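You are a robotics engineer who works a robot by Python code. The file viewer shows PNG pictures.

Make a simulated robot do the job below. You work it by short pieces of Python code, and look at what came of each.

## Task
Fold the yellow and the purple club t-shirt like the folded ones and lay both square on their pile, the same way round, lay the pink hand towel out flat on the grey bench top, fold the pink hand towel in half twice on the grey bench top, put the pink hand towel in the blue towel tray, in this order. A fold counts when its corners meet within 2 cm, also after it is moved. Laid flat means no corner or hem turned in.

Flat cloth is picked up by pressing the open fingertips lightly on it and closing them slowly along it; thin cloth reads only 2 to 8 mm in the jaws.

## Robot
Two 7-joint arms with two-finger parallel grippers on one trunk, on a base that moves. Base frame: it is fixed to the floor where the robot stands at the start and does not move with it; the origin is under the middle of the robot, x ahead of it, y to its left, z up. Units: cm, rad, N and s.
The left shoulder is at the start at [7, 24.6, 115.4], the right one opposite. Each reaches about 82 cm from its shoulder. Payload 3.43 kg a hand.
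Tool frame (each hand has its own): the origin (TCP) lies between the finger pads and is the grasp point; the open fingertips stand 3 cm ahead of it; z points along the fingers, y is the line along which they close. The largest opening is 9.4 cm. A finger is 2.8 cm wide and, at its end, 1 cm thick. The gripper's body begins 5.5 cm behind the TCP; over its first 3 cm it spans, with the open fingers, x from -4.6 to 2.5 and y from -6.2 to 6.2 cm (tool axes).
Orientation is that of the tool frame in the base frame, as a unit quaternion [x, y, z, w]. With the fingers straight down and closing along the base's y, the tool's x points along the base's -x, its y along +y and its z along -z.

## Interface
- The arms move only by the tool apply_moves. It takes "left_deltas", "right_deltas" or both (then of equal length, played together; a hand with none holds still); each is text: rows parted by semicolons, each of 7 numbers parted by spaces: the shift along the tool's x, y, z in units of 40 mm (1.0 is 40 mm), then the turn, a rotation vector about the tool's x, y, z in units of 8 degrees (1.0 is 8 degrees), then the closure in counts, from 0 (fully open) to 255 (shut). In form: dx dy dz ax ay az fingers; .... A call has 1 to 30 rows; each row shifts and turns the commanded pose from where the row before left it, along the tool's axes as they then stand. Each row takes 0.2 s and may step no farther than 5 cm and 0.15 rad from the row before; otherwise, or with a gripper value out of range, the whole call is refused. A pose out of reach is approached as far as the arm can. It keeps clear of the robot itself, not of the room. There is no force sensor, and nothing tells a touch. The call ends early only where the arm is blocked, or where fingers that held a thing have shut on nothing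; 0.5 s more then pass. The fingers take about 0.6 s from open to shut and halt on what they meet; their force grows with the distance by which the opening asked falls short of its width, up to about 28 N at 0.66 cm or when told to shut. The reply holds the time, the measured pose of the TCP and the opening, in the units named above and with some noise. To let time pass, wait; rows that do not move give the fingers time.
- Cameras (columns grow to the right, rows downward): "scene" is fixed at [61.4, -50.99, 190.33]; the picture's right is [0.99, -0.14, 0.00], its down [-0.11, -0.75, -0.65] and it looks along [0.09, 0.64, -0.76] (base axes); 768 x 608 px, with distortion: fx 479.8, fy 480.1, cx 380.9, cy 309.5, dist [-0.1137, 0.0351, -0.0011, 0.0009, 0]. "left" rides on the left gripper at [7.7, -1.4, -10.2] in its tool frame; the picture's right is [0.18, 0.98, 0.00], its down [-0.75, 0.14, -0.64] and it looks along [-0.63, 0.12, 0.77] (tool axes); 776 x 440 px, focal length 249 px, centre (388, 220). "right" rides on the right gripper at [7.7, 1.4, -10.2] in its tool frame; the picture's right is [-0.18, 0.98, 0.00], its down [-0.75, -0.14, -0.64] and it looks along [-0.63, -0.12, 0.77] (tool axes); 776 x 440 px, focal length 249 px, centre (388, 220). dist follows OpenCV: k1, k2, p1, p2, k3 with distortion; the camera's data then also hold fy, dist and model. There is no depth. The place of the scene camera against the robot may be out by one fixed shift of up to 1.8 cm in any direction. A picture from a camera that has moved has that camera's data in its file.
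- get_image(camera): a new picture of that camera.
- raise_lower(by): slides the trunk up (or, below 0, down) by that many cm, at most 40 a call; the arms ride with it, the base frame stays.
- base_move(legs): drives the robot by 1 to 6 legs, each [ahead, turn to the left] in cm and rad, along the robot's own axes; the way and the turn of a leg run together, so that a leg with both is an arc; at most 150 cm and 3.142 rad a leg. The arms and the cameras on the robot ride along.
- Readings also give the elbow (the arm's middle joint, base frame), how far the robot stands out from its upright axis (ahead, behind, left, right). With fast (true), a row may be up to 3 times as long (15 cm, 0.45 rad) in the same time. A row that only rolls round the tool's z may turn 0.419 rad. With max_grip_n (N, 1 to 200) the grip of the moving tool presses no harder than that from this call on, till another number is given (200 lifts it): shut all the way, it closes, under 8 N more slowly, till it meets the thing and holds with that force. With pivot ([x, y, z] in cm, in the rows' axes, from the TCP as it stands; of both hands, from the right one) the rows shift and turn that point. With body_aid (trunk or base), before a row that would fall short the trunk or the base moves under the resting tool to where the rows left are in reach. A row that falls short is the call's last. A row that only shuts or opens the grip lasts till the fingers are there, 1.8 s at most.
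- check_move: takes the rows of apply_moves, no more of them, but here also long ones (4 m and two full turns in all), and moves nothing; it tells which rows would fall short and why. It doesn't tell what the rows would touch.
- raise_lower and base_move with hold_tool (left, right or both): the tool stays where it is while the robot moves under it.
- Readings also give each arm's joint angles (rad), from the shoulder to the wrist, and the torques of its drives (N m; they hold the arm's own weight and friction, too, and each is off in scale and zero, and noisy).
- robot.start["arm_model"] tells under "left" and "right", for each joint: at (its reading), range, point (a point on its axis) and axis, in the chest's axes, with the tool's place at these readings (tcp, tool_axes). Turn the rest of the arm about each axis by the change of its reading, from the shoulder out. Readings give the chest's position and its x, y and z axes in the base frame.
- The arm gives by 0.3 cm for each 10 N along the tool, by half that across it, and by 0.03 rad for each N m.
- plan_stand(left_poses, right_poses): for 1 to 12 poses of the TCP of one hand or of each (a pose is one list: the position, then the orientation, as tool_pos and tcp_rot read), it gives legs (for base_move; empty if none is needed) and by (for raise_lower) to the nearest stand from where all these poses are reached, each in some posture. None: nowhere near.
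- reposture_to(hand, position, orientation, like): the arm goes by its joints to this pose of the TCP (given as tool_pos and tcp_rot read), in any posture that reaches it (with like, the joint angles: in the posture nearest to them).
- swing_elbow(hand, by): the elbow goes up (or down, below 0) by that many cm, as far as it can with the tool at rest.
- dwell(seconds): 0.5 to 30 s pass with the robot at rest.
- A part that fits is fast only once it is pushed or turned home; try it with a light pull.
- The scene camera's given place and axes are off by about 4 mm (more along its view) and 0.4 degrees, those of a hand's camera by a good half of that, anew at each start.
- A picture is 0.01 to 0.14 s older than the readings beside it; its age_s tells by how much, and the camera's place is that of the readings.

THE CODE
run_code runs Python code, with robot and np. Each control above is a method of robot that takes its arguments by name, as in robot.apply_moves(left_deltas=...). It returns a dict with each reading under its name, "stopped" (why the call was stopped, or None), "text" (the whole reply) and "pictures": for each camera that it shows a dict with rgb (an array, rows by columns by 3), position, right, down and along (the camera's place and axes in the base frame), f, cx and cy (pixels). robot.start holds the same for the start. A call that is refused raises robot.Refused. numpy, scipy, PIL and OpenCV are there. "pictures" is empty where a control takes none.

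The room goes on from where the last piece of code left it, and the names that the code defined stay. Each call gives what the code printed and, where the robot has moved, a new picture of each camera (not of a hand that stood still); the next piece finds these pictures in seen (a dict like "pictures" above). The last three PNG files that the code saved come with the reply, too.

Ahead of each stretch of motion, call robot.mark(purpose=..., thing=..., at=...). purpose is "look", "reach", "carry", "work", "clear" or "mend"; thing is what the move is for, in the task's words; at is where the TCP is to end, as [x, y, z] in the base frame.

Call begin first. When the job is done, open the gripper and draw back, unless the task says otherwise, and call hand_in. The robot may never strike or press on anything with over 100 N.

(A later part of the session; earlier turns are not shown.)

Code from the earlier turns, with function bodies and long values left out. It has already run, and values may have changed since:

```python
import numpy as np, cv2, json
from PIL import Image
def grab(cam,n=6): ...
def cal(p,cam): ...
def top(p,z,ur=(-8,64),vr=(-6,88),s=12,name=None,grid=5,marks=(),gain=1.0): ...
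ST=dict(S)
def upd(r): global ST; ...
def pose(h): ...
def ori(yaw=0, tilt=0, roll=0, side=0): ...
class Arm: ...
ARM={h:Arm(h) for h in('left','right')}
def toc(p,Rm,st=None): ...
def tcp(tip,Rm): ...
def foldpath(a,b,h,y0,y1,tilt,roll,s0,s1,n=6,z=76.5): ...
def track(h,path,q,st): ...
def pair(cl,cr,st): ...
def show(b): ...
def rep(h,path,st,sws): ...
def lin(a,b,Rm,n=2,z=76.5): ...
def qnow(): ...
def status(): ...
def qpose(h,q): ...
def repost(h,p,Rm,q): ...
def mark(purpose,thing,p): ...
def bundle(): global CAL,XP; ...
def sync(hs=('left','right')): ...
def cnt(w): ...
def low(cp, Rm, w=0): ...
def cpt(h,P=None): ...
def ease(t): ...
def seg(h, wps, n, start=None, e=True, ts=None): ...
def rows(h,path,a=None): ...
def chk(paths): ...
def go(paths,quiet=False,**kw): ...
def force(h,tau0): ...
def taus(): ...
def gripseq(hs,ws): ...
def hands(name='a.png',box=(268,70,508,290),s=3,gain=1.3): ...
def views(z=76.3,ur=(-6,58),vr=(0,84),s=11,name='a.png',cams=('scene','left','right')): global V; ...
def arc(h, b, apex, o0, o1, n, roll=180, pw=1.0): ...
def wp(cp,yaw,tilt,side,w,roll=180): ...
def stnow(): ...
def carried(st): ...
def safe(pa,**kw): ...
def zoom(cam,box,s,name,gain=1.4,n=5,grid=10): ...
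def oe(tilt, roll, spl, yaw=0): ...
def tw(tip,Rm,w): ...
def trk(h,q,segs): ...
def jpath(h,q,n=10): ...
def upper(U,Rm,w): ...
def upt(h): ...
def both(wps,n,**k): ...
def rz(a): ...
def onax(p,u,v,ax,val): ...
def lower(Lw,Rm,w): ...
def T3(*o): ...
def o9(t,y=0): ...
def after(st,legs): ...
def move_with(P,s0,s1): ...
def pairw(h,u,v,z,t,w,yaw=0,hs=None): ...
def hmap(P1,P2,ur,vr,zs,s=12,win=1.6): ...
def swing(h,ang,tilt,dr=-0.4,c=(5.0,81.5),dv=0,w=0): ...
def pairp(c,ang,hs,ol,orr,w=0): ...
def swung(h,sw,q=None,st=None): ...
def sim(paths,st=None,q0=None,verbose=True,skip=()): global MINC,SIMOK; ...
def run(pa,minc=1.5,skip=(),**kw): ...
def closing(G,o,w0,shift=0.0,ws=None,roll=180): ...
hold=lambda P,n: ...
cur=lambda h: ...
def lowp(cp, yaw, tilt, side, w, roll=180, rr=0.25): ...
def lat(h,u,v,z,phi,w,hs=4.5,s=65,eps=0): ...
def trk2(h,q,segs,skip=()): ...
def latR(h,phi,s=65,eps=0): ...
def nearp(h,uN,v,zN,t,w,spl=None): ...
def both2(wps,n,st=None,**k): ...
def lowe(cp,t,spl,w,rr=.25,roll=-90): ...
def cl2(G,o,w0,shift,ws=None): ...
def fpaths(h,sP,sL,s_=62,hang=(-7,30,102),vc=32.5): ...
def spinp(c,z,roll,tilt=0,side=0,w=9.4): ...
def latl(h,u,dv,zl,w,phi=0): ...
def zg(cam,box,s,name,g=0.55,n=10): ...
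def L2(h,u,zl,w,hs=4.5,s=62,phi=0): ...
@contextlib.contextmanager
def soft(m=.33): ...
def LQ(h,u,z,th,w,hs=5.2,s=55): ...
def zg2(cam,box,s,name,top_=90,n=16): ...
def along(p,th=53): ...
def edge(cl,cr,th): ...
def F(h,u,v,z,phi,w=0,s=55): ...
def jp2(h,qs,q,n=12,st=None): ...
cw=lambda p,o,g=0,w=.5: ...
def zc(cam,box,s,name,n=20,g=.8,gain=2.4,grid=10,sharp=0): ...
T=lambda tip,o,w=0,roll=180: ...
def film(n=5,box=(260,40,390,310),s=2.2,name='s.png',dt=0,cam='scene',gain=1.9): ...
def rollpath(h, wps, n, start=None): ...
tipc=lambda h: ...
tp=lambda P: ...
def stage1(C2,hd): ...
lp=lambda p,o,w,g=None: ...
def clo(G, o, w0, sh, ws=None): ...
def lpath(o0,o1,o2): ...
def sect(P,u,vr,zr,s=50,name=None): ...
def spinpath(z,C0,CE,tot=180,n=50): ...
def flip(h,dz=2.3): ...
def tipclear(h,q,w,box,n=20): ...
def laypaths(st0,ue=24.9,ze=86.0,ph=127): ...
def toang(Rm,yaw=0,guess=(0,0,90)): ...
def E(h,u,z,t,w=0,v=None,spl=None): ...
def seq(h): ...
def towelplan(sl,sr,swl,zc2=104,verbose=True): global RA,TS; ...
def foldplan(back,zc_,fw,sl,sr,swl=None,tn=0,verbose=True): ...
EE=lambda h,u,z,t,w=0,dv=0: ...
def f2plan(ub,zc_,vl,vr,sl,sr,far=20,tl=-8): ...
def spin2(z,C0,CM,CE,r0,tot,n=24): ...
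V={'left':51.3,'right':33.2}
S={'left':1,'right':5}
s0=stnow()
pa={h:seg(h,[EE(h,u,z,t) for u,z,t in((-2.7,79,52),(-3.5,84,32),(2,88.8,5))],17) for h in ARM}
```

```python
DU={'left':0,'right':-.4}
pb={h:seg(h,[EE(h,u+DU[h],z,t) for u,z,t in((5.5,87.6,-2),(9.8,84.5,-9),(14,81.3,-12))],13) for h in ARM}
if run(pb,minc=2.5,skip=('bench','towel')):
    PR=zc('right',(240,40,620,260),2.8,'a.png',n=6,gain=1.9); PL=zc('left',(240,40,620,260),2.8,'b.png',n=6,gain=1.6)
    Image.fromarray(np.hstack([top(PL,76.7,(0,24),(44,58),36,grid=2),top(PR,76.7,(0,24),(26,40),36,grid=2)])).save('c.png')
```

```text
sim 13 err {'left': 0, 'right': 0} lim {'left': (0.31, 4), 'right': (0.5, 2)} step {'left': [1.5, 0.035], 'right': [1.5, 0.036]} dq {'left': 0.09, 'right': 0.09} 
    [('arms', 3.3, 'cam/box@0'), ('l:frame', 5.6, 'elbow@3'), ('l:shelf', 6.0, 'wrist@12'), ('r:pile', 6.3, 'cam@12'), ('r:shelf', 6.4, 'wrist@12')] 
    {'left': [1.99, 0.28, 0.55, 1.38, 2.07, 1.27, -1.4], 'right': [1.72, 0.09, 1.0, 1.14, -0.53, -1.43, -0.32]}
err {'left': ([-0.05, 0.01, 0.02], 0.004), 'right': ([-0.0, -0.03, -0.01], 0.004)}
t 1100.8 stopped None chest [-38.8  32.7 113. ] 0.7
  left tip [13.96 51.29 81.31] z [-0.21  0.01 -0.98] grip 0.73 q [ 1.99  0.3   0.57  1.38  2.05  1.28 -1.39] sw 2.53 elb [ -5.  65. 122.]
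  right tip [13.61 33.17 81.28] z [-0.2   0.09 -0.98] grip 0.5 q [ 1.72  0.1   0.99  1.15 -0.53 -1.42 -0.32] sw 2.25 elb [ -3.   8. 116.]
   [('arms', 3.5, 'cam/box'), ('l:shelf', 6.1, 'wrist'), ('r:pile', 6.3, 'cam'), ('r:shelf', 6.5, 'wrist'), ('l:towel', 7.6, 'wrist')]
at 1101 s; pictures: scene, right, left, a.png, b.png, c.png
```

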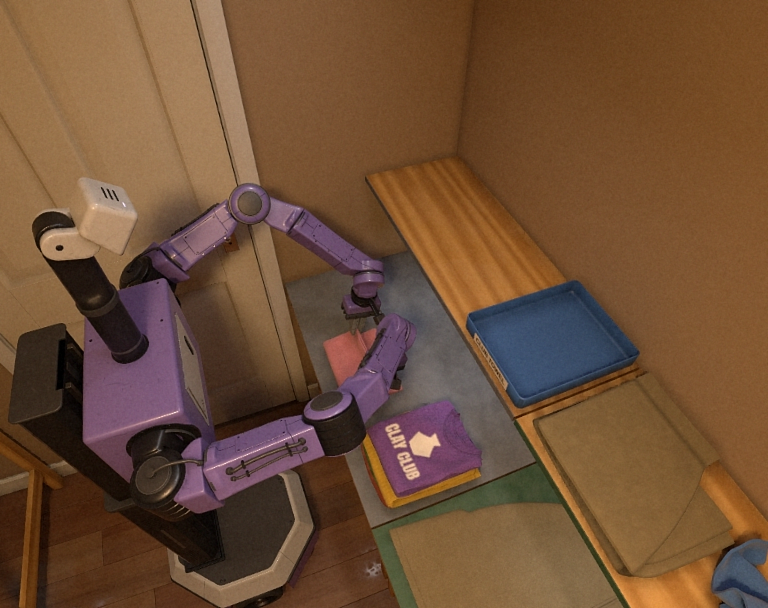

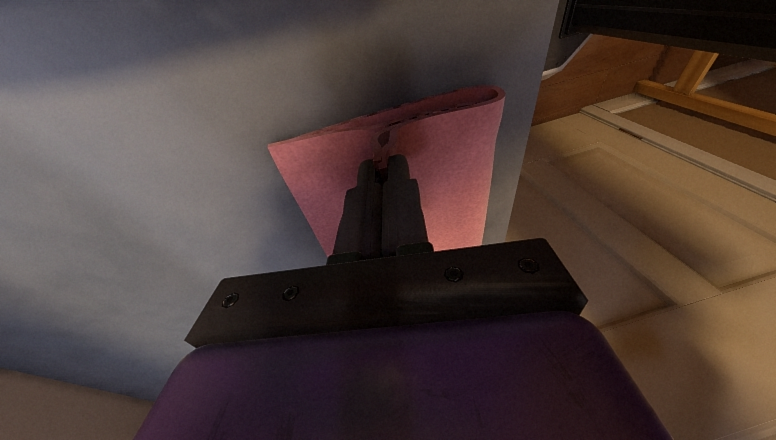

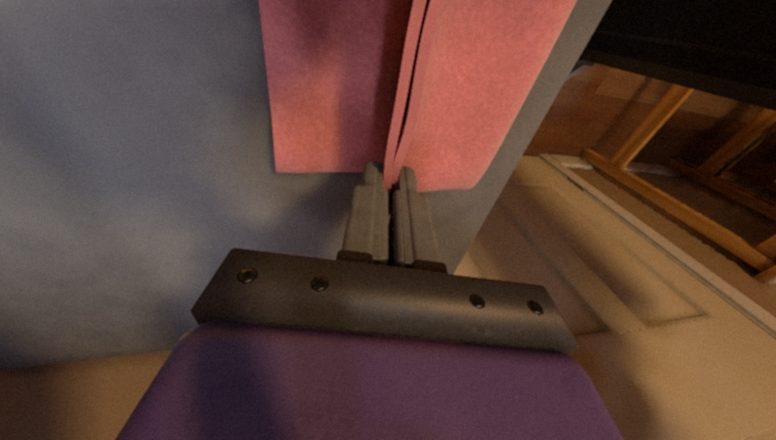

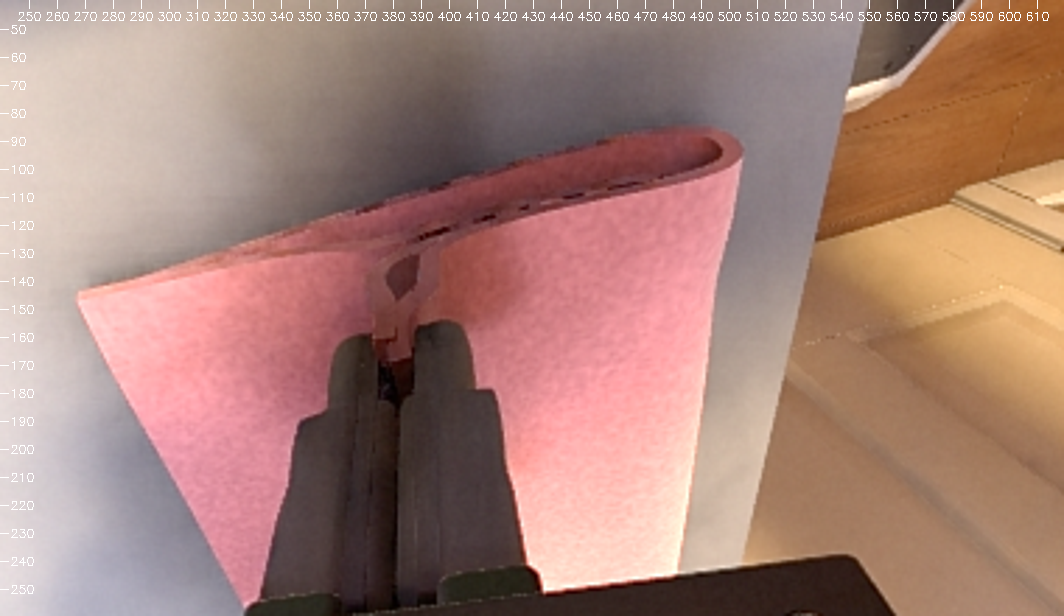

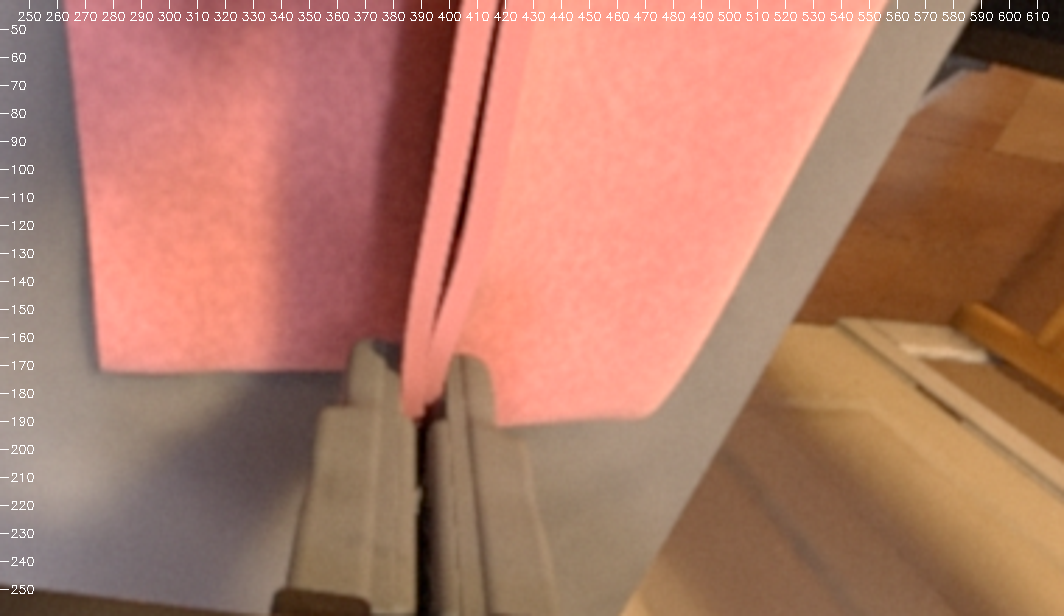

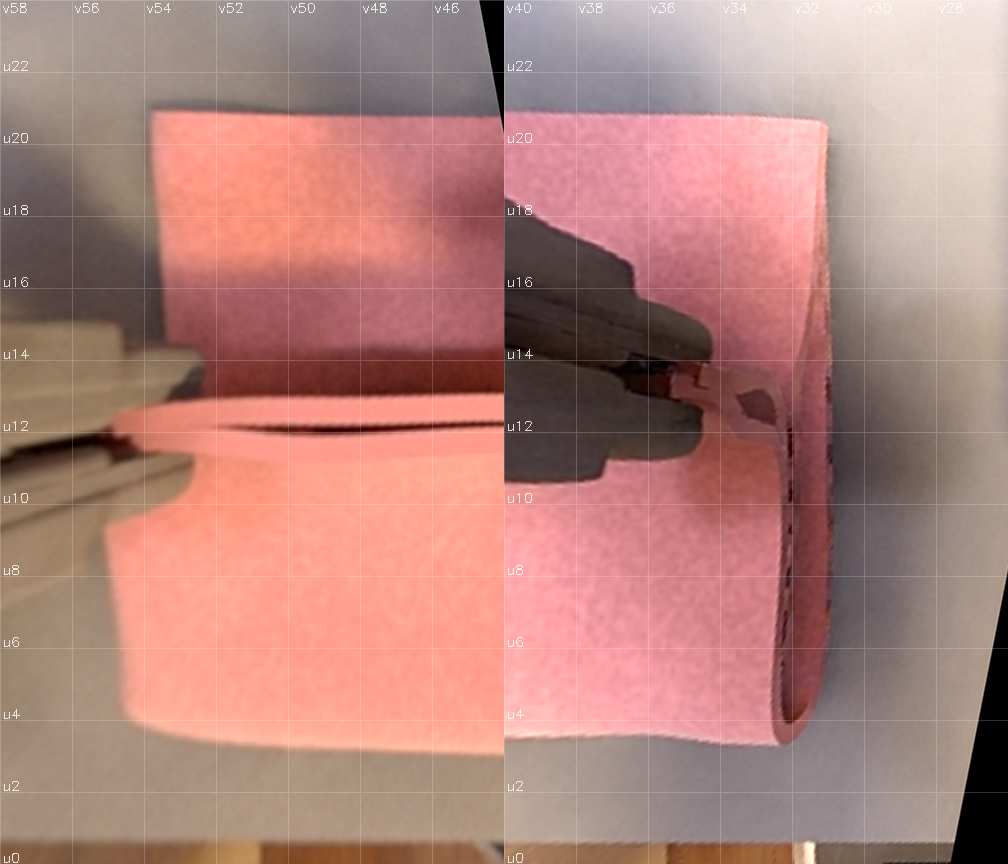

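```python
FV={'left':51.45,'right':33.2}
pb={h:seg(h,[EE(h,16.5,79.6,-14),EE(h,18.2,78.7,-14)],7) for h in ARM}
if run(pb,minc=2.5,skip=('bench','towel')):
    PR=zc('right',(280,50,620,230),3.2,'a.png',n=6,gain=1.9); PL=zc('left',(280,50,620,260),3,'b.png',n=6,gain=1.4)
    Image.fromarray(np.hstack([top(PL,76.7,(0,24),(44,58),36,grid=2),top(PR,76.7,(0,24),(26,40),36,grid=2)])).save('c.png')
```

```text
sim 7 err {'left': 0.01, 'right': 0} lim {'left': (0.59, 2), 'right': (0.31, 2)} step {'left': [0.9, 0.01], 'right': [1.0, 0.01]} dq {'left': 0.07, 'right': 0.1} 
    [('arms', 3.4, 'cam/box@0'), ('r:pile', 3.8, 'cam@6'), ('l:shelf', 3.8, 'wrist@6'), ('r:shelf', 3.9, 'wrist@6'), ('r:tray', 8.4, 'wrist@6')] 
    {'left': [1.8, 0.19, 0.58, 1.02, 2.07, 1.43, -1.59], 'right': [1.53, -0.09, 1.02, 0.64, -0.42, -1.63, -0.46]}
err {'left': ([-0.02, -0.02, 0.05], 0.006), 'right': ([-0.08, -0.02, -0.02], 0.002)}
t 1102.8 stopped None chest [-38.8  32.6 113. ] 0.7
  left tip [18.19 51.42 78.75] z [-0.24  0.01 -0.97] grip 0.73 q [ 1.8   0.2   0.59  1.03  2.06  1.42 -1.58] sw 2.54 elb [ -4.  62. 117.]
  right tip [18.12 33.18 78.68] z [-0.24  0.09 -0.97] grip 0.5 q [ 1.54 -0.09  1.    0.66 -0.42 -1.62 -0.46] sw 2.21 elb [ -3.  13. 110.]
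   [('arms', 3.4, 'cam/box'), ('r:pile', 3.8, 'cam'), ('l:shelf', 3.8, 'wrist'), ('r:shelf', 4.0, 'wrist'), ('l:towel', 5.6, 'wrist')]
at 1103 s; pictures: scene, right, left, a.png, b.png, c.png
```

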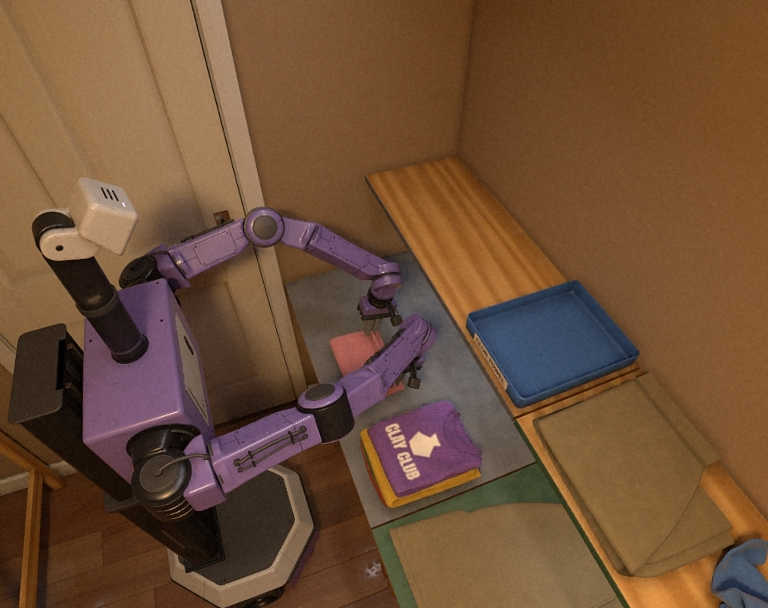

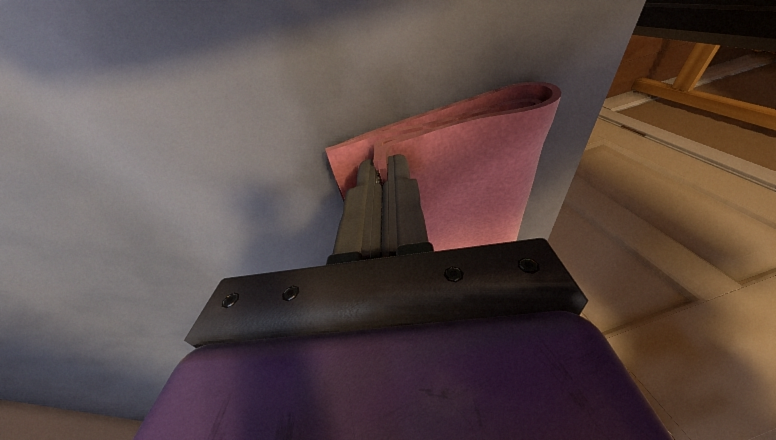

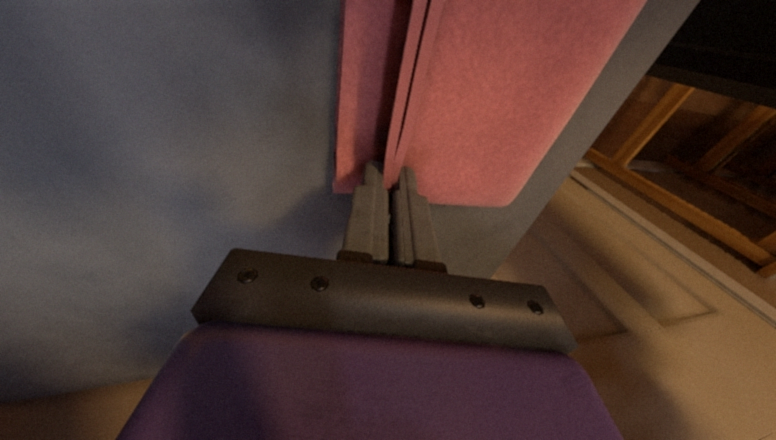

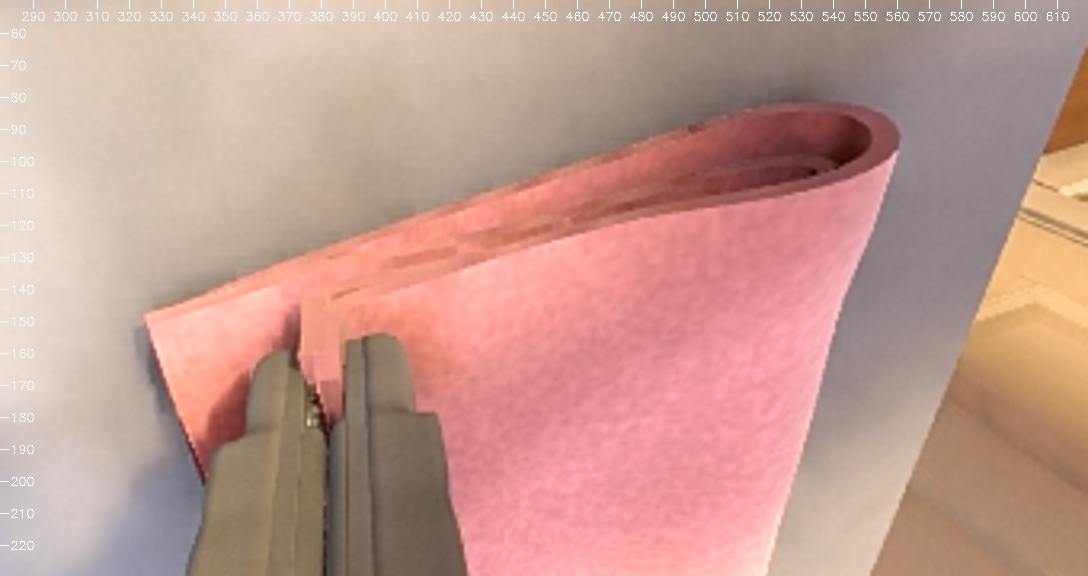

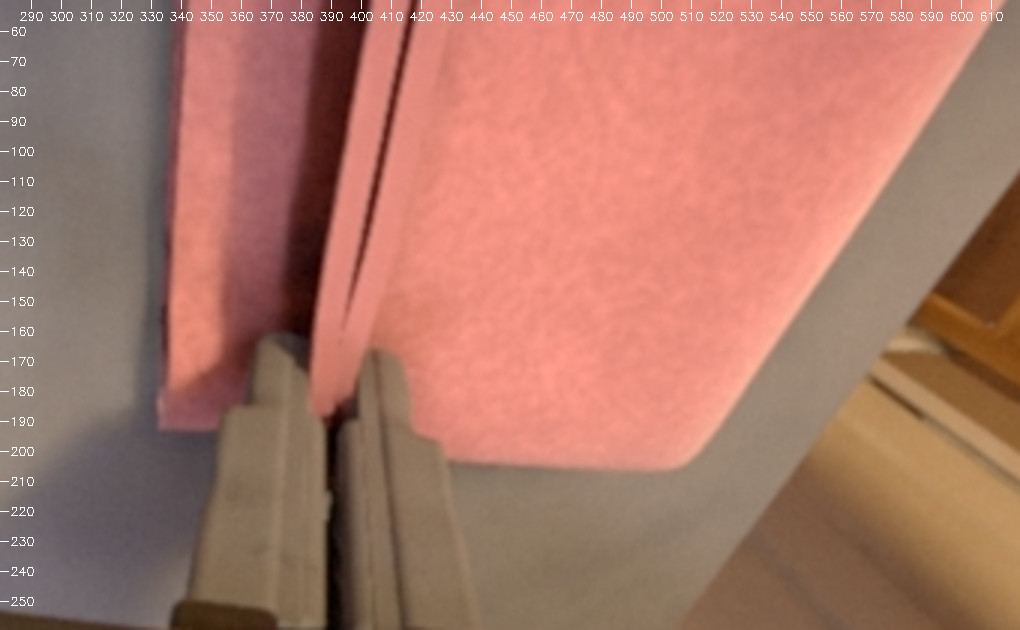

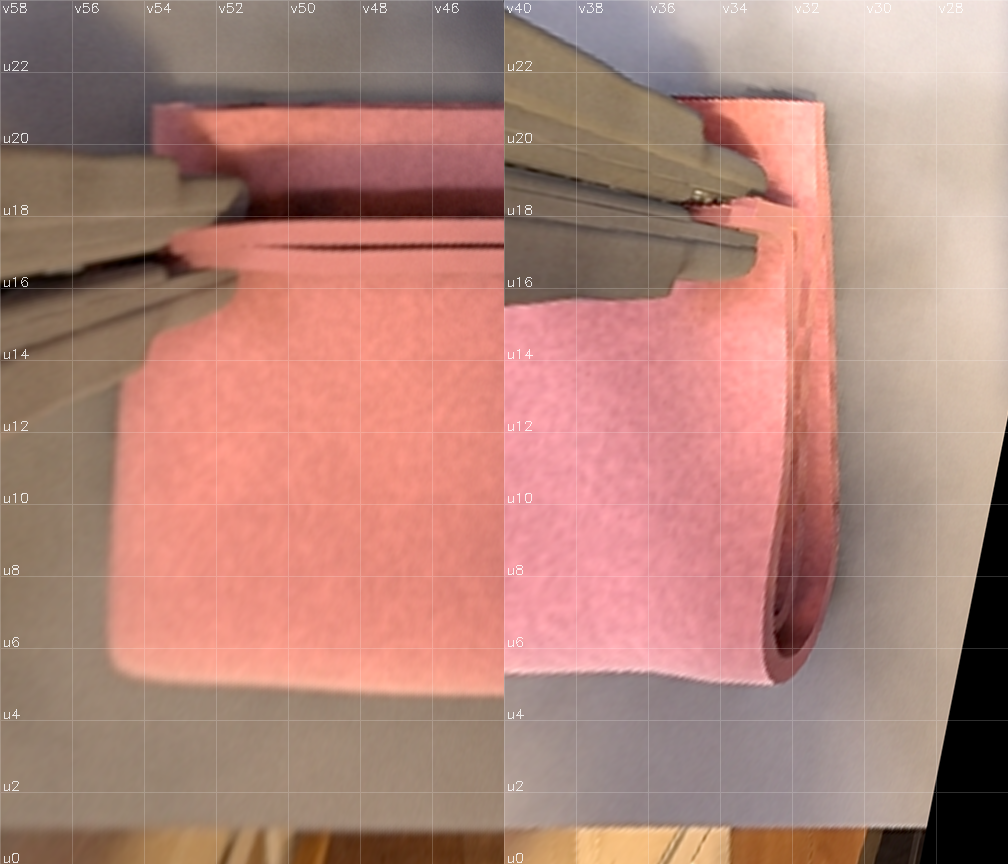

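```python
FV={'left':51.4,'right':33.05}; UL={'left':18.35,'right':18.7}
rel={h:seg(h,[EE(h,UL[h],78.7,-13),EE(h,UL[h]+1.1,79.0,-9,2.8),EE(h,UL[h]+3.3,79.2,0,2.8)],10,ts=[0,.18,.6,1],e=False) for h in ARM}
up={'left':seg('left',[EE('left',21.3,82.5,8,3.8),tw([17,48,85.5],ori(0,5,-108,3),7)],9,start=rel['left'][-1]),
    'right':seg('right',[EE('right',21.3,82.5,8,3.8),EE('right',14,89.5,16,6,dv=-5)],9,start=rel['right'][-1])}
mark('clear','pink hand towel',up['right'][-1][0])
if run({h:rel[h]+up[h] for h in ARM},minc=2.5,skip=('bench','towel')):
    PR=zc('right',(300,70,560,230),4,'a.png',n=8,gain=1.6); PL=zc('left',(200,0,640,260),2.4,'b.png',n=6,gain=1.6); VS=cal(grab('scene',6),'scene')
    Image.fromarray(np.hstack([top(PL,77.6,(2,24),(42,58),36,grid=2),top(PR,77.4,(2,24),(26,42),36,grid=2)])).save('c.png')
```

```text
sim 19 err {'left': 0.01, 'right': 0} lim {'left': (0.6, 2), 'right': (0.31, 2)} step {'left': [1.4, 0.069], 'right': [2.3, 0.06]} dq {'left': 0.09, 'right': 0.13} 
    [('arms', 3.5, 'cam/box@9'), ('r:shelf', 3.5, 'wrist@5'), ('l:shelf', 3.7, 'wrist@5'), ('r:pile', 3.8, 'cam@0'), ('r:tray', 8.0, 'wrist@5')] 
    {'left': [2.17, 0.23, 0.55, 1.56, 1.98, 1.0, -0.75], 'right': [2.23, 0.28, 0.77, 1.8, -1.03, -0.89, -0.08]}
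err {'left': ([0.02, -0.02, -0.01], 0.004), 'right': ([-0.01, 0.05, 0.02], 0.002)}
t 1107.3 stopped None chest [-38.8  32.7 113. ] 0.7
  left tip [17.01 47.98 85.48] z [ 0.09  0.05 -1.  ] grip 6.99 q [ 2.18  0.2   0.52  1.56  2.03  0.97 -0.76] sw 2.67 elb [ -7.  62. 127.]
  right tip [13.99 28.1  89.52] z [ 0.28  0.09 -0.96] grip 5.87 q [ 2.21  0.3   0.79  1.81 -1.05 -0.92 -0.06] sw 2.49 elb [ -7.   2. 128.]
   [('arms', 8.1, 'cam/body-'), ('l:shelf', 8.4, 'wrist'), ('l:towel', 9.5, 'wrist'), ('r:pile', 11.8, 'body+'), ('l:frame', 12.1, 'elbow')]
at 1107 s; pictures: scene, right, left, a.png, b.png, c.png
```

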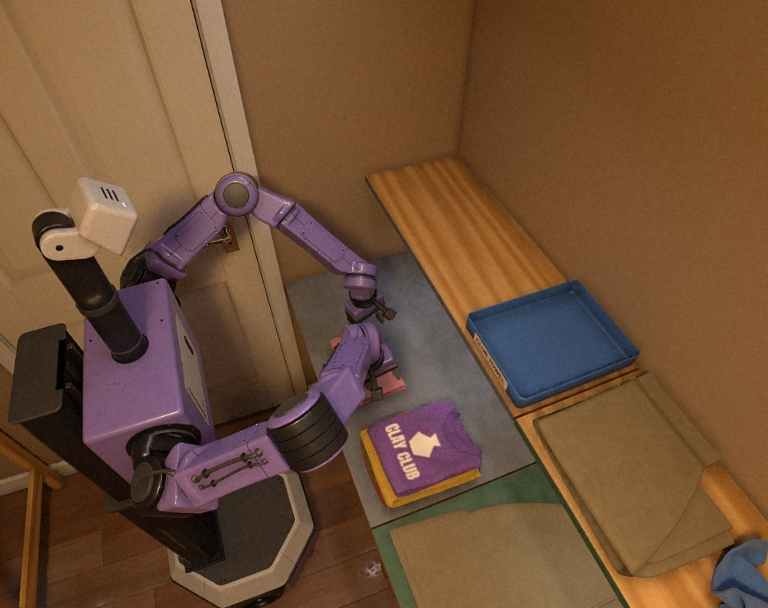

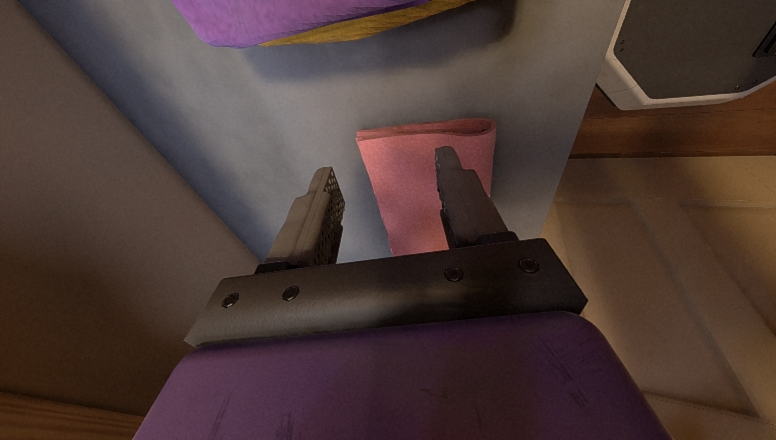

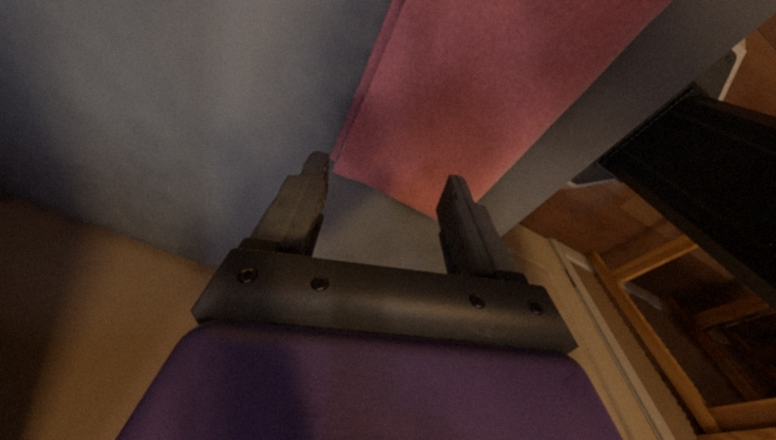

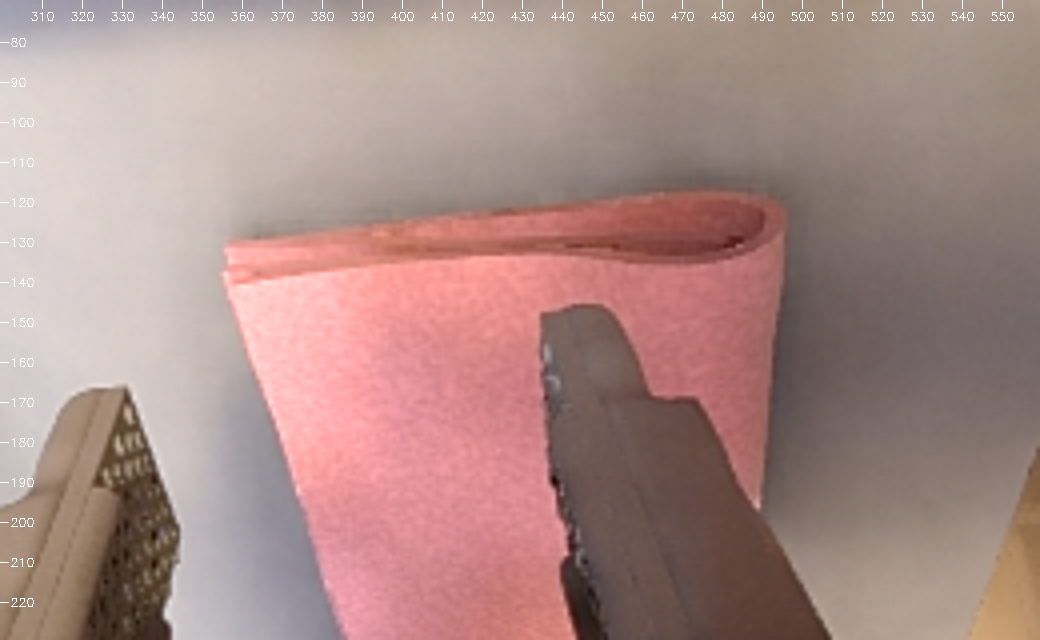

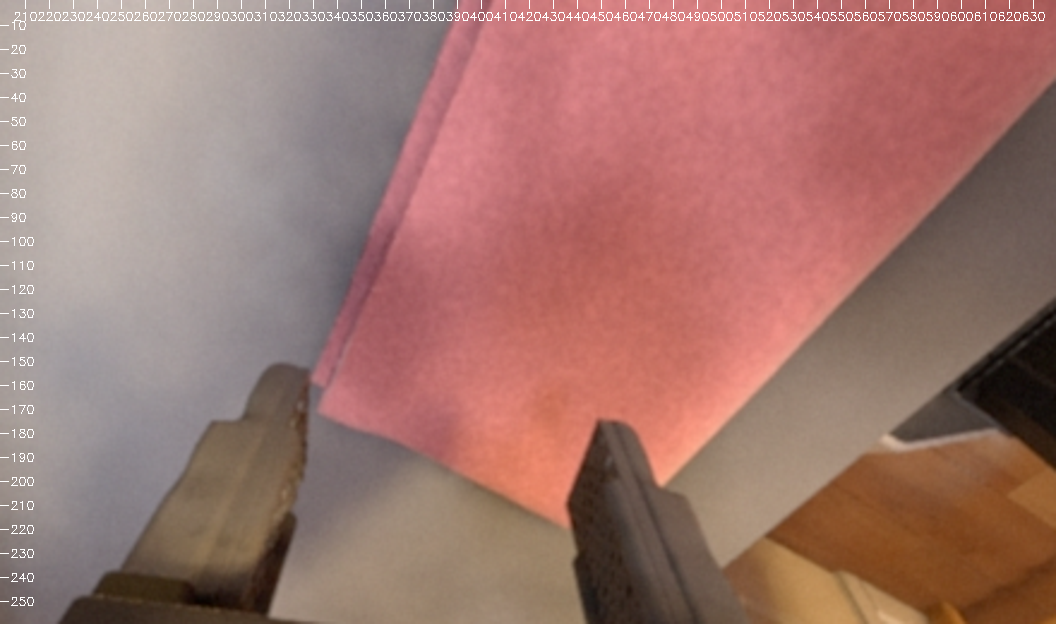

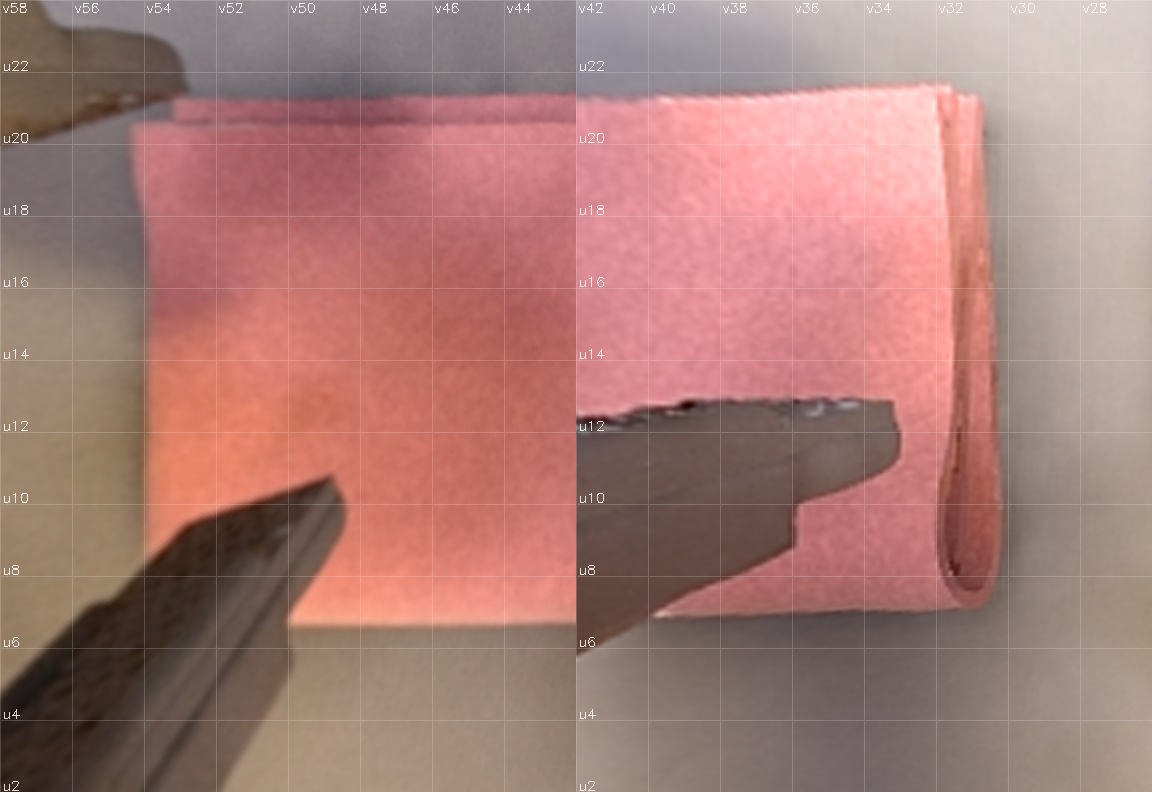

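```python
zs=77.45; C0=np.array([15.3,42.3]); CE=np.array([8.7,39.5]); RS=-180
pl=seg('left',[spinp(C0+[.4,1.2],81.5,RS+8),spinp(C0,79.2,RS),spinp(C0,zs,RS)],15,ts=[0,.62,.82,1])
pr=seg('right',[E('right',13,94,28,8,v=21,spl=2)],15)
ps_=spin2(zs,C0,[13.6,41],CE,RS,94)
with soft():
    q=sim({'left':pl,'right':pr},skip=('bench','towel')); q=sim({'left':ps_},q0=q,skip=('bench','towel'))
    s0=stnow(); s1=after(s0,[[-20,0]])
    ul=seg('left',[spinp(CE,80,RS+94),E('left',10,92,15,8,v=53,spl=8)],10,start=ps_[-1]); q=sim({'left':ul},q0=q,skip=('bench','towel'))
    st=move_with(pr[-1],s0,s1); vg=40.6
    for spl in(0,5,10):
        print('== spl',spl)
        pa=seg('right',[upper([-.2,vg,83],oe(70,-90,spl),8),upper([0.2,vg,77.8],oe(70,-90,spl),6),E('right',-.4,77,70,v=vg,spl=spl)],20,start=st)
        q1=sim({'right':pa},s1,q,skip=('bench','towel'))
        pb=seg('right',[E('right',0,84,68,v=vg-1,spl=spl),E('right',3,100,65,v=32,spl=0),E('right',8,128,70,v=14,spl=0)],25,start=pa[-1])
        q2=sim({'right':pb},s1,q1,skip=('bench','towel'))
    for ub in(-34,-30,-26):
        s2=after(s1,[[ub-s1[0],0]])[:3]+(125,)
        pc=seg('right',[E('right',46,138,75,v=11.7,spl=0),E('right',46,128,78,v=11.7,spl=0),E('right',37,118,75,v=11.7,spl=0),E('right',36,113,35,v=11.7,spl=0),E('right',33,118,35,3,v=11.7,spl=0)],40,start=move_with(pb[-1],s1,s2))
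        print('== base',ub); sim({'right':pc},s2,q2,skip=('bench','towel','r:tray'))
```

```text
sim 15 err {'left': 0.01, 'right': 0.01} lim {'left': (0.2, 5), 'right': (0.41, 4)} step {'left': [1.2, 0.16], 'right': [0.7, 0.019]} dq {'left': 0.15, 'right': 0.03} 
    [('l:shelf', 8.0, 'wrist@5'), ('arms', 8.6, 'cam/body-@0'), ('r:pile', 11.8, 'body+@0'), ('l:frame', 12.4, 'elbow@0'), ('r:shelf', 13.3, 'body-@0')] 
    {'left': [2.01, -0.02, 0.43, 1.41, 2.33, 0.85, 0.44], 'right': [2.47, 0.44, 0.64, 2.11, -1.36, -0.85, 0.14]}
sim 24 err {'left': 0} lim {'left': (0.22, 5)} step {'left': [0.4, 0.082]} dq {'left': 0.06} 
    [('l:pile', 8.7, 'cam@23'), ('arms', 9.2, 'wrist/box@23'), ('l:shelf', 10.5, 'wrist@0'), ('r:pile', 13.5, 'body+@0'), ('l:handle', 13.5, 'sh@23')] 
    {'left': [2.03, 0.08, 0.6, 1.66, 1.97, 0.83, -0.81]}
sim 10 err {'left': 0} lim {'left': (0.36, 1)} step {'left': [2.8, 0.045]} dq {'left': 0.08} 
    [('arms', 6.9, 'cam/body+@3'), ('l:pile', 9.4, 'cam@0'), ('l:frame', 9.9, 'elbow@9'), ('l:wall', 11.2, 'elbow@9'), ('r:pile', 13.5, 'body+@0')] 
    {'left': [2.6, 0.3, 0.39, 2.07, 1.82, 0.82, -0.72]}
== spl 0
sim 20 err {'right': 0.01} lim {'right': (0.0, 2)} step {'right': [2.5, 0.057]} dq {'right': 0.12} 
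    [('arms', 2.9, 'cam/box@8'), ('l:wall', 11.4, 'elbow@0'), ('r:chest', 13.2, 'elbow@11'), ('r:pile', 18.1, 'cam@19'), ('l:handle', 18.7, 'box@0')] 
    {'right': [1.59, -0.39, 0.57, 1.32, -2.16, -1.48, 1.34]}
sim 25 err {'right': 0.01} lim {'right': (0.03, 2)} step {'right': [3.1, 0.009]} dq {'right': 0.09} 
    [('arms', 1.4, 'cam/box@8'), ('l:wall', 11.4, 'elbow@0'), ('r:chest', 15.1, 'elbow@0'), ('r:pile', 17.1, 'cam@5'), ('l:handle', 18.7, 'box@0')] 
    {'right': [2.71, 0.61, 0.78, 1.72, -1.6, -0.9, -0.07]}
== spl 5
sim 20 err {'right': 0.01} lim {'right': (0.0, 2)} step {'right': [2.5, 0.057]} dq {'right': 0.12} 
    [('arms', 3.4, 'cam/box@8'), ('l:wall', 11.4, 'elbow@0'), ('r:chest', 14.0, 'elbow@12'), ('r:pile', 17.0, 'cam@19'), ('l:handle', 18.7, 'box@0')] 
    {'right': [1.65, -0.39, 0.52, 1.39, -2.25, -1.4, 1.41]}
sim 25 err {'right': 0.01} lim {'right': (0.02, 2)} step {'right': [3.1, 0.017]} dq {'right': 0.09} 
    [('arms', 1.6, 'cam/box@9'), ('l:wall', 11.4, 'elbow@0'), ('r:chest', 15.1, 'elbow@6'), ('r:pile', 16.1, 'cam@4'), ('l:handle', 18.7, 'box@0')] 
    {'right': [2.79, 0.53, 0.66, 1.72, -1.56, -0.8, -0.07]}
== spl 10
sim 20 err {'right': 0.01} lim {'right': (0.01, 2)} step {'right': [2.5, 0.058]} dq {'right': 0.12} 
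    [('arms', 3.8, 'cam/box@8'), ('l:wall', 11.4, 'elbow@0'), ('r:chest', 15.0, 'elbow@11'), ('r:pile', 15.8, 'cam@19'), ('l:handle', 18.7, 'box@0')] 
    {'right': [1.68, -0.37, 0.48, 1.44, -2.37, -1.34, 1.48]}
sim 25 err {'right': 0} lim {'right': (0.04, 2)} step {'right': [3.1, 0.029]} dq {'right': 0.1} 
    [('arms', 1.8, 'cam/box@9'), ('l:wall', 11.4, 'elbow@0'), ('r:chest', 14.8, 'elbow@6'), ('r:pile', 15.0, 'cam@4'), ('l:handle', 18.7, 'box@0')] 
    {'right': [2.85, 0.46, 0.56, 1.72, -1.52, -0.7, -0.08]}
== base -34
sim 40 err {'right': 0.14} lim {'right': (0.0, 5)} step {'right': [2.4, 0.092]} dq {'right': 0.3} 
    [('r:shelf', 4.3, 'f+@29'), ('l:frame', 9.2, 'elbow@0'), ('l:wall', 11.1, 'elbow@0'), ('l:shelf', 11.3, 'f-@0'), ('r:back', 15.7, 'f-@11')] 
    {'right': [2.14, 0.73, 1.11, 1.57, -1.25, -1.28, -0.35]}
== base -30
sim 40 err {'right': 0.01} lim {'right': (0.0, 5)} step {'right': [2.2, 0.088]} dq {'right': 0.38} 
    [('r:shelf', 4.3, 'f+@29'), ('l:shelf', 7.3, 'f-@0'), ('l:frame', 9.2, 'elbow@0'), ('l:wall', 11.1, 'elbow@0'), ('r:back', 15.7, 'f-@10')] 
    {'right': [2.18, 0.83, 1.12, 1.75, -1.28, -1.34, -0.24]}
== base -26
sim 40 err {'right': 0.01} lim {'right': (0.0, 5)} step {'right': [2.1, 0.084]} dq {'right': 0.16} 
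    [('l:shelf', 3.3, 'f-@0'), ('r:shelf', 4.3, 'f+@28'), ('l:frame', 9.1, 'elbow@0'), ('l:wall', 11.0, 'elbow@0'), ('r:back', 15.7, 'f-@7')] 
    {'right': [2.64, 0.68, 0.6, 1.92, -1.14, -1.0, -0.29]}
at 1107 s; pictures: none, as the robot has not moved
```

```python
CE=np.array([8.7,36.2])
pl=seg('left',[spinp(C0+[.4,1.2],81.5,RS+10),spinp(C0,79.2,RS),spinp(C0,zs,RS)],17,ts=[0,.66,.84,1])
pr=seg('right',[E('right',13,95,35,8,v=18,spl=2)],17)
ps_=spin2(zs,C0,[13.6,40.5],CE,RS,94)
with soft():
    q=sim({'left':pl,'right':pr},skip=('bench','towel')); q=sim({'left':ps_},q0=q,skip=('bench','towel'))
    s0=stnow(); s1=after(s0,[[-20,0]])
    ul=seg('left',[spinp(CE,80.5,RS+94),E('left',6,91,5,8,v=56,spl=12)],12,start=ps_[-1]); q=sim({'left':ul},q0=q,skip=('bench','towel'))
    st=move_with(pr[-1],s0,s1); vg=37.3
    for spl,tl in((5,70),(5,62)):
        print('== spl',spl)
        pa=seg('right',[upper([-.2,vg,83],oe(tl,-90,spl),8),upper([0.2,vg,77.8],oe(tl,-90,spl),6),E('right',-.4,77,tl,v=vg,spl=spl)],20,start=st)
        q1=sim({'right':pa},s1,q,skip=('bench','towel'))
        pb=seg('right',[E('right',0,84,tl,v=vg-1,spl=spl),E('right',3,100,65,v=32,spl=0),E('right',8,128,70,v=14,spl=-5)],25,start=pa[-1])
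        q2=sim({'right':pb},s1,q1,skip=('bench','towel'))
    for ub,sp_ in((-30,0),(-30,-8),(-27,-8)):
        s2=after(s1,[[ub-s1[0],0]])[:3]+(125,)
        pc=seg('right',[E('right',46,138,75,v=11.7,spl=sp_),E('right',46,128,78,v=11.7,spl=sp_),E('right',37,118,75,v=11.7,spl=sp_),E('right',36,113,35,v=11.7,spl=0),E('right',33,118,35,3,v=11.7,spl=0)],40,start=move_with(pb[-1],s1,s2))
        print('== base',ub); sim({'right':pc},s2,q2,skip=('bench','towel','r:tray'))
```

```text
sim 17 err {'left': 0.01, 'right': 0.01} lim {'left': (0.2, 5), 'right': (0.29, 4)} step {'left': [1.1, 0.128], 'right': [0.9, 0.026]} dq {'left': 0.12, 'right': 0.05} 
    [('l:shelf', 8.0, 'wrist@6'), ('arms', 8.6, 'cam/body-@0'), ('r:pile', 11.7, 'body+@2'), ('l:frame', 12.3, 'elbow@0'), ('r:shelf', 13.3, 'body-@0')] 
    {'left': [2.01, -0.02, 0.43, 1.41, 2.33, 0.85, 0.44], 'right': [2.56, 0.52, 0.55, 2.23, -1.62, -0.81, 0.3]}
sim 24 err {'left': 0} lim {'left': (0.21, 5)} step {'left': [0.6, 0.082]} dq {'left': 0.06} 
    [('l:pile', 5.9, 'cam@23'), ('arms', 9.2, 'wrist/box@23'), ('l:shelf', 10.5, 'wrist@0'), ('r:pile', 13.5, 'body+@0'), ('l:handle', 13.5, 'sh@0')] 
    {'left': [2.01, 0.0, 0.64, 1.6, 1.98, 0.86, -0.79]}
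sim 12 err {'left': 0} lim {'left': (0.37, 1)} step {'left': [3.1, 0.029]} dq {'left': 0.07} 
    [('l:pile', 6.8, 'cam@0'), ('arms', 7.2, 'cam/body+@3'), ('l:frame', 8.6, 'elbow@11'), ('l:wall', 9.8, 'elbow@11'), ('r:pile', 13.5, 'body+@0')] 
    {'left': [2.6, 0.34, 0.37, 2.09, 1.86, 1.0, -0.9]}
== spl 5
sim 20 err {'right': 0.01} lim {'right': (0.08, 2)} step {'right': [2.4, 0.048]} dq {'right': 0.1} 
    [('arms', 6.4, 'cam/box@9'), ('l:wall', 10.0, 'elbow@0'), ('r:pile', 15.5, 'cam@19'), ('r:chest', 15.8, 'elbow@17'), ('l:handle', 16.7, 'box@0')] 
    {'right': [1.68, -0.31, 0.5, 1.49, -2.3, -1.43, 1.47]}
sim 25 err {'right': 0.01} lim {'right': (0.1, 2)} step {'right': [2.9, 0.021]} dq {'right': 0.09} 
    [('arms', 4.5, 'cam/box@8'), ('l:wall', 10.0, 'elbow@0'), ('r:pile', 14.9, 'cam@4'), ('r:chest', 15.5, 'elbow@6'), ('l:handle', 16.7, 'box@0')] 
    {'right': [2.77, 0.49, 0.68, 1.71, -1.55, -0.92, 0.02]}
== spl 5
sim 20 err {'right': 0.01} lim {'right': (0.12, 2)} step {'right': [2.3, 0.037]} dq {'right': 0.09} 
    [('arms', 5.9, 'cam/box@9'), ('l:wall', 10.0, 'elbow@0'), ('r:pile', 15.0, 'cam@19'), ('r:chest', 15.8, 'elbow@12'), ('l:handle', 16.7, 'box@0')] 
    {'right': [1.75, -0.27, 0.55, 1.53, -2.27, -1.25, 1.34]}
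sim 25 err {'right': 0.01} lim {'right': (0.14, 2)} step {'right': [2.9, 0.017]} dq {'right': 0.08} 
    [('arms', 4.5, 'cam/box@8'), ('l:wall', 10.0, 'elbow@0'), ('r:pile', 14.6, 'cam@3'), ('r:chest', 15.6, 'elbow@6'), ('l:handle', 16.7, 'box@0')] 
    {'right': [2.78, 0.48, 0.68, 1.71, -1.55, -0.91, 0.02]}
== base -30
sim 40 err {'right': 0.01} lim {'right': (0.0, 5)} step {'right': [2.3, 0.089]} dq {'right': 0.26} 
    [('r:shelf', 4.3, 'f+@29'), ('l:frame', 7.8, 'elbow@0'), ('l:shelf', 9.7, 'body-@0'), ('l:wall', 9.7, 'elbow@0'), ('r:back', 15.7, 'f-@10')] 
    {'right': [2.3, 0.79, 0.97, 1.75, -1.24, -1.24, -0.27]}
== base -30
sim 40 err {'right': 0.01} lim {'right': (0.17, 5)} step {'right': [2.3, 0.089]} dq {'right': 0.19} 
    [('r:shelf', 4.3, 'f+@29'), ('l:frame', 7.8, 'elbow@0'), ('l:shelf', 9.7, 'body-@0'), ('l:wall', 9.7, 'elbow@0'), ('r:back', 15.6, 'f-@10')] 
    {'right': [2.58, 0.56, 0.57, 1.75, -1.05, -0.91, -0.42]}
== base -27
sim 40 err {'right': 0.01} lim {'right': (0.19, 5)} step {'right': [2.2, 0.087]} dq {'right': 0.17} 
    [('r:shelf', 4.3, 'f+@29'), ('l:shelf', 6.9, 'body-@0'), ('l:frame', 7.7, 'elbow@0'), ('l:wall', 9.6, 'elbow@0'), ('r:back', 15.6, 'f-@8')] 
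    {'right': [2.67, 0.6, 0.54, 1.88, -1.08, -0.91, -0.36]}
at 1107 s; pictures: none, as the robot has not moved
```

```python
upd(robot.dwell(seconds=2))
mark('reach','pink hand towel',pl[-1][0])
if run({'left':pl,'right':pr},minc=3,skip=('bench','towel'),quiet=True):
    print('tip',(pose('left')[0]+3*pose('left')[1][:,2]).round(2))
    VS=cal(grab('scene',6),'scene'); VL=cal(grab('left',5),'left'); VR=cal(grab('right',5),'right')
    Image.fromarray(np.hstack([top(p,77.6,(-6,28),(24,58),16,grid=2,gain=1.4) for p in(VS,VL,VR)])).save('a.png')
```

```text
sim 17 err {'left': 0.01, 'right': 0.01} lim {'left': (0.38, 2), 'right': (0.29, 4)} step {'left': [1.1, 0.128], 'right': [0.9, 0.026]} dq {'left': 0.12, 'right': 0.05} 
    [('l:shelf', 8.0, 'wrist@6'), ('arms', 8.6, 'cam/body-@0'), ('r:pile', 11.7, 'body+@2'), ('l:frame', 12.4, 'elbow@0'), ('r:shelf', 13.3, 'body-@0')] 
    {'left': [2.01, -0.02, 0.43, 1.41, 2.33, 0.85, 0.44], 'right': [2.56, 0.52, 0.55, 2.22, -1.62, -0.81, 0.3]}
tip [15.35 42.31 77.57]
at 1113 s; pictures: scene, right, left, a.png
```

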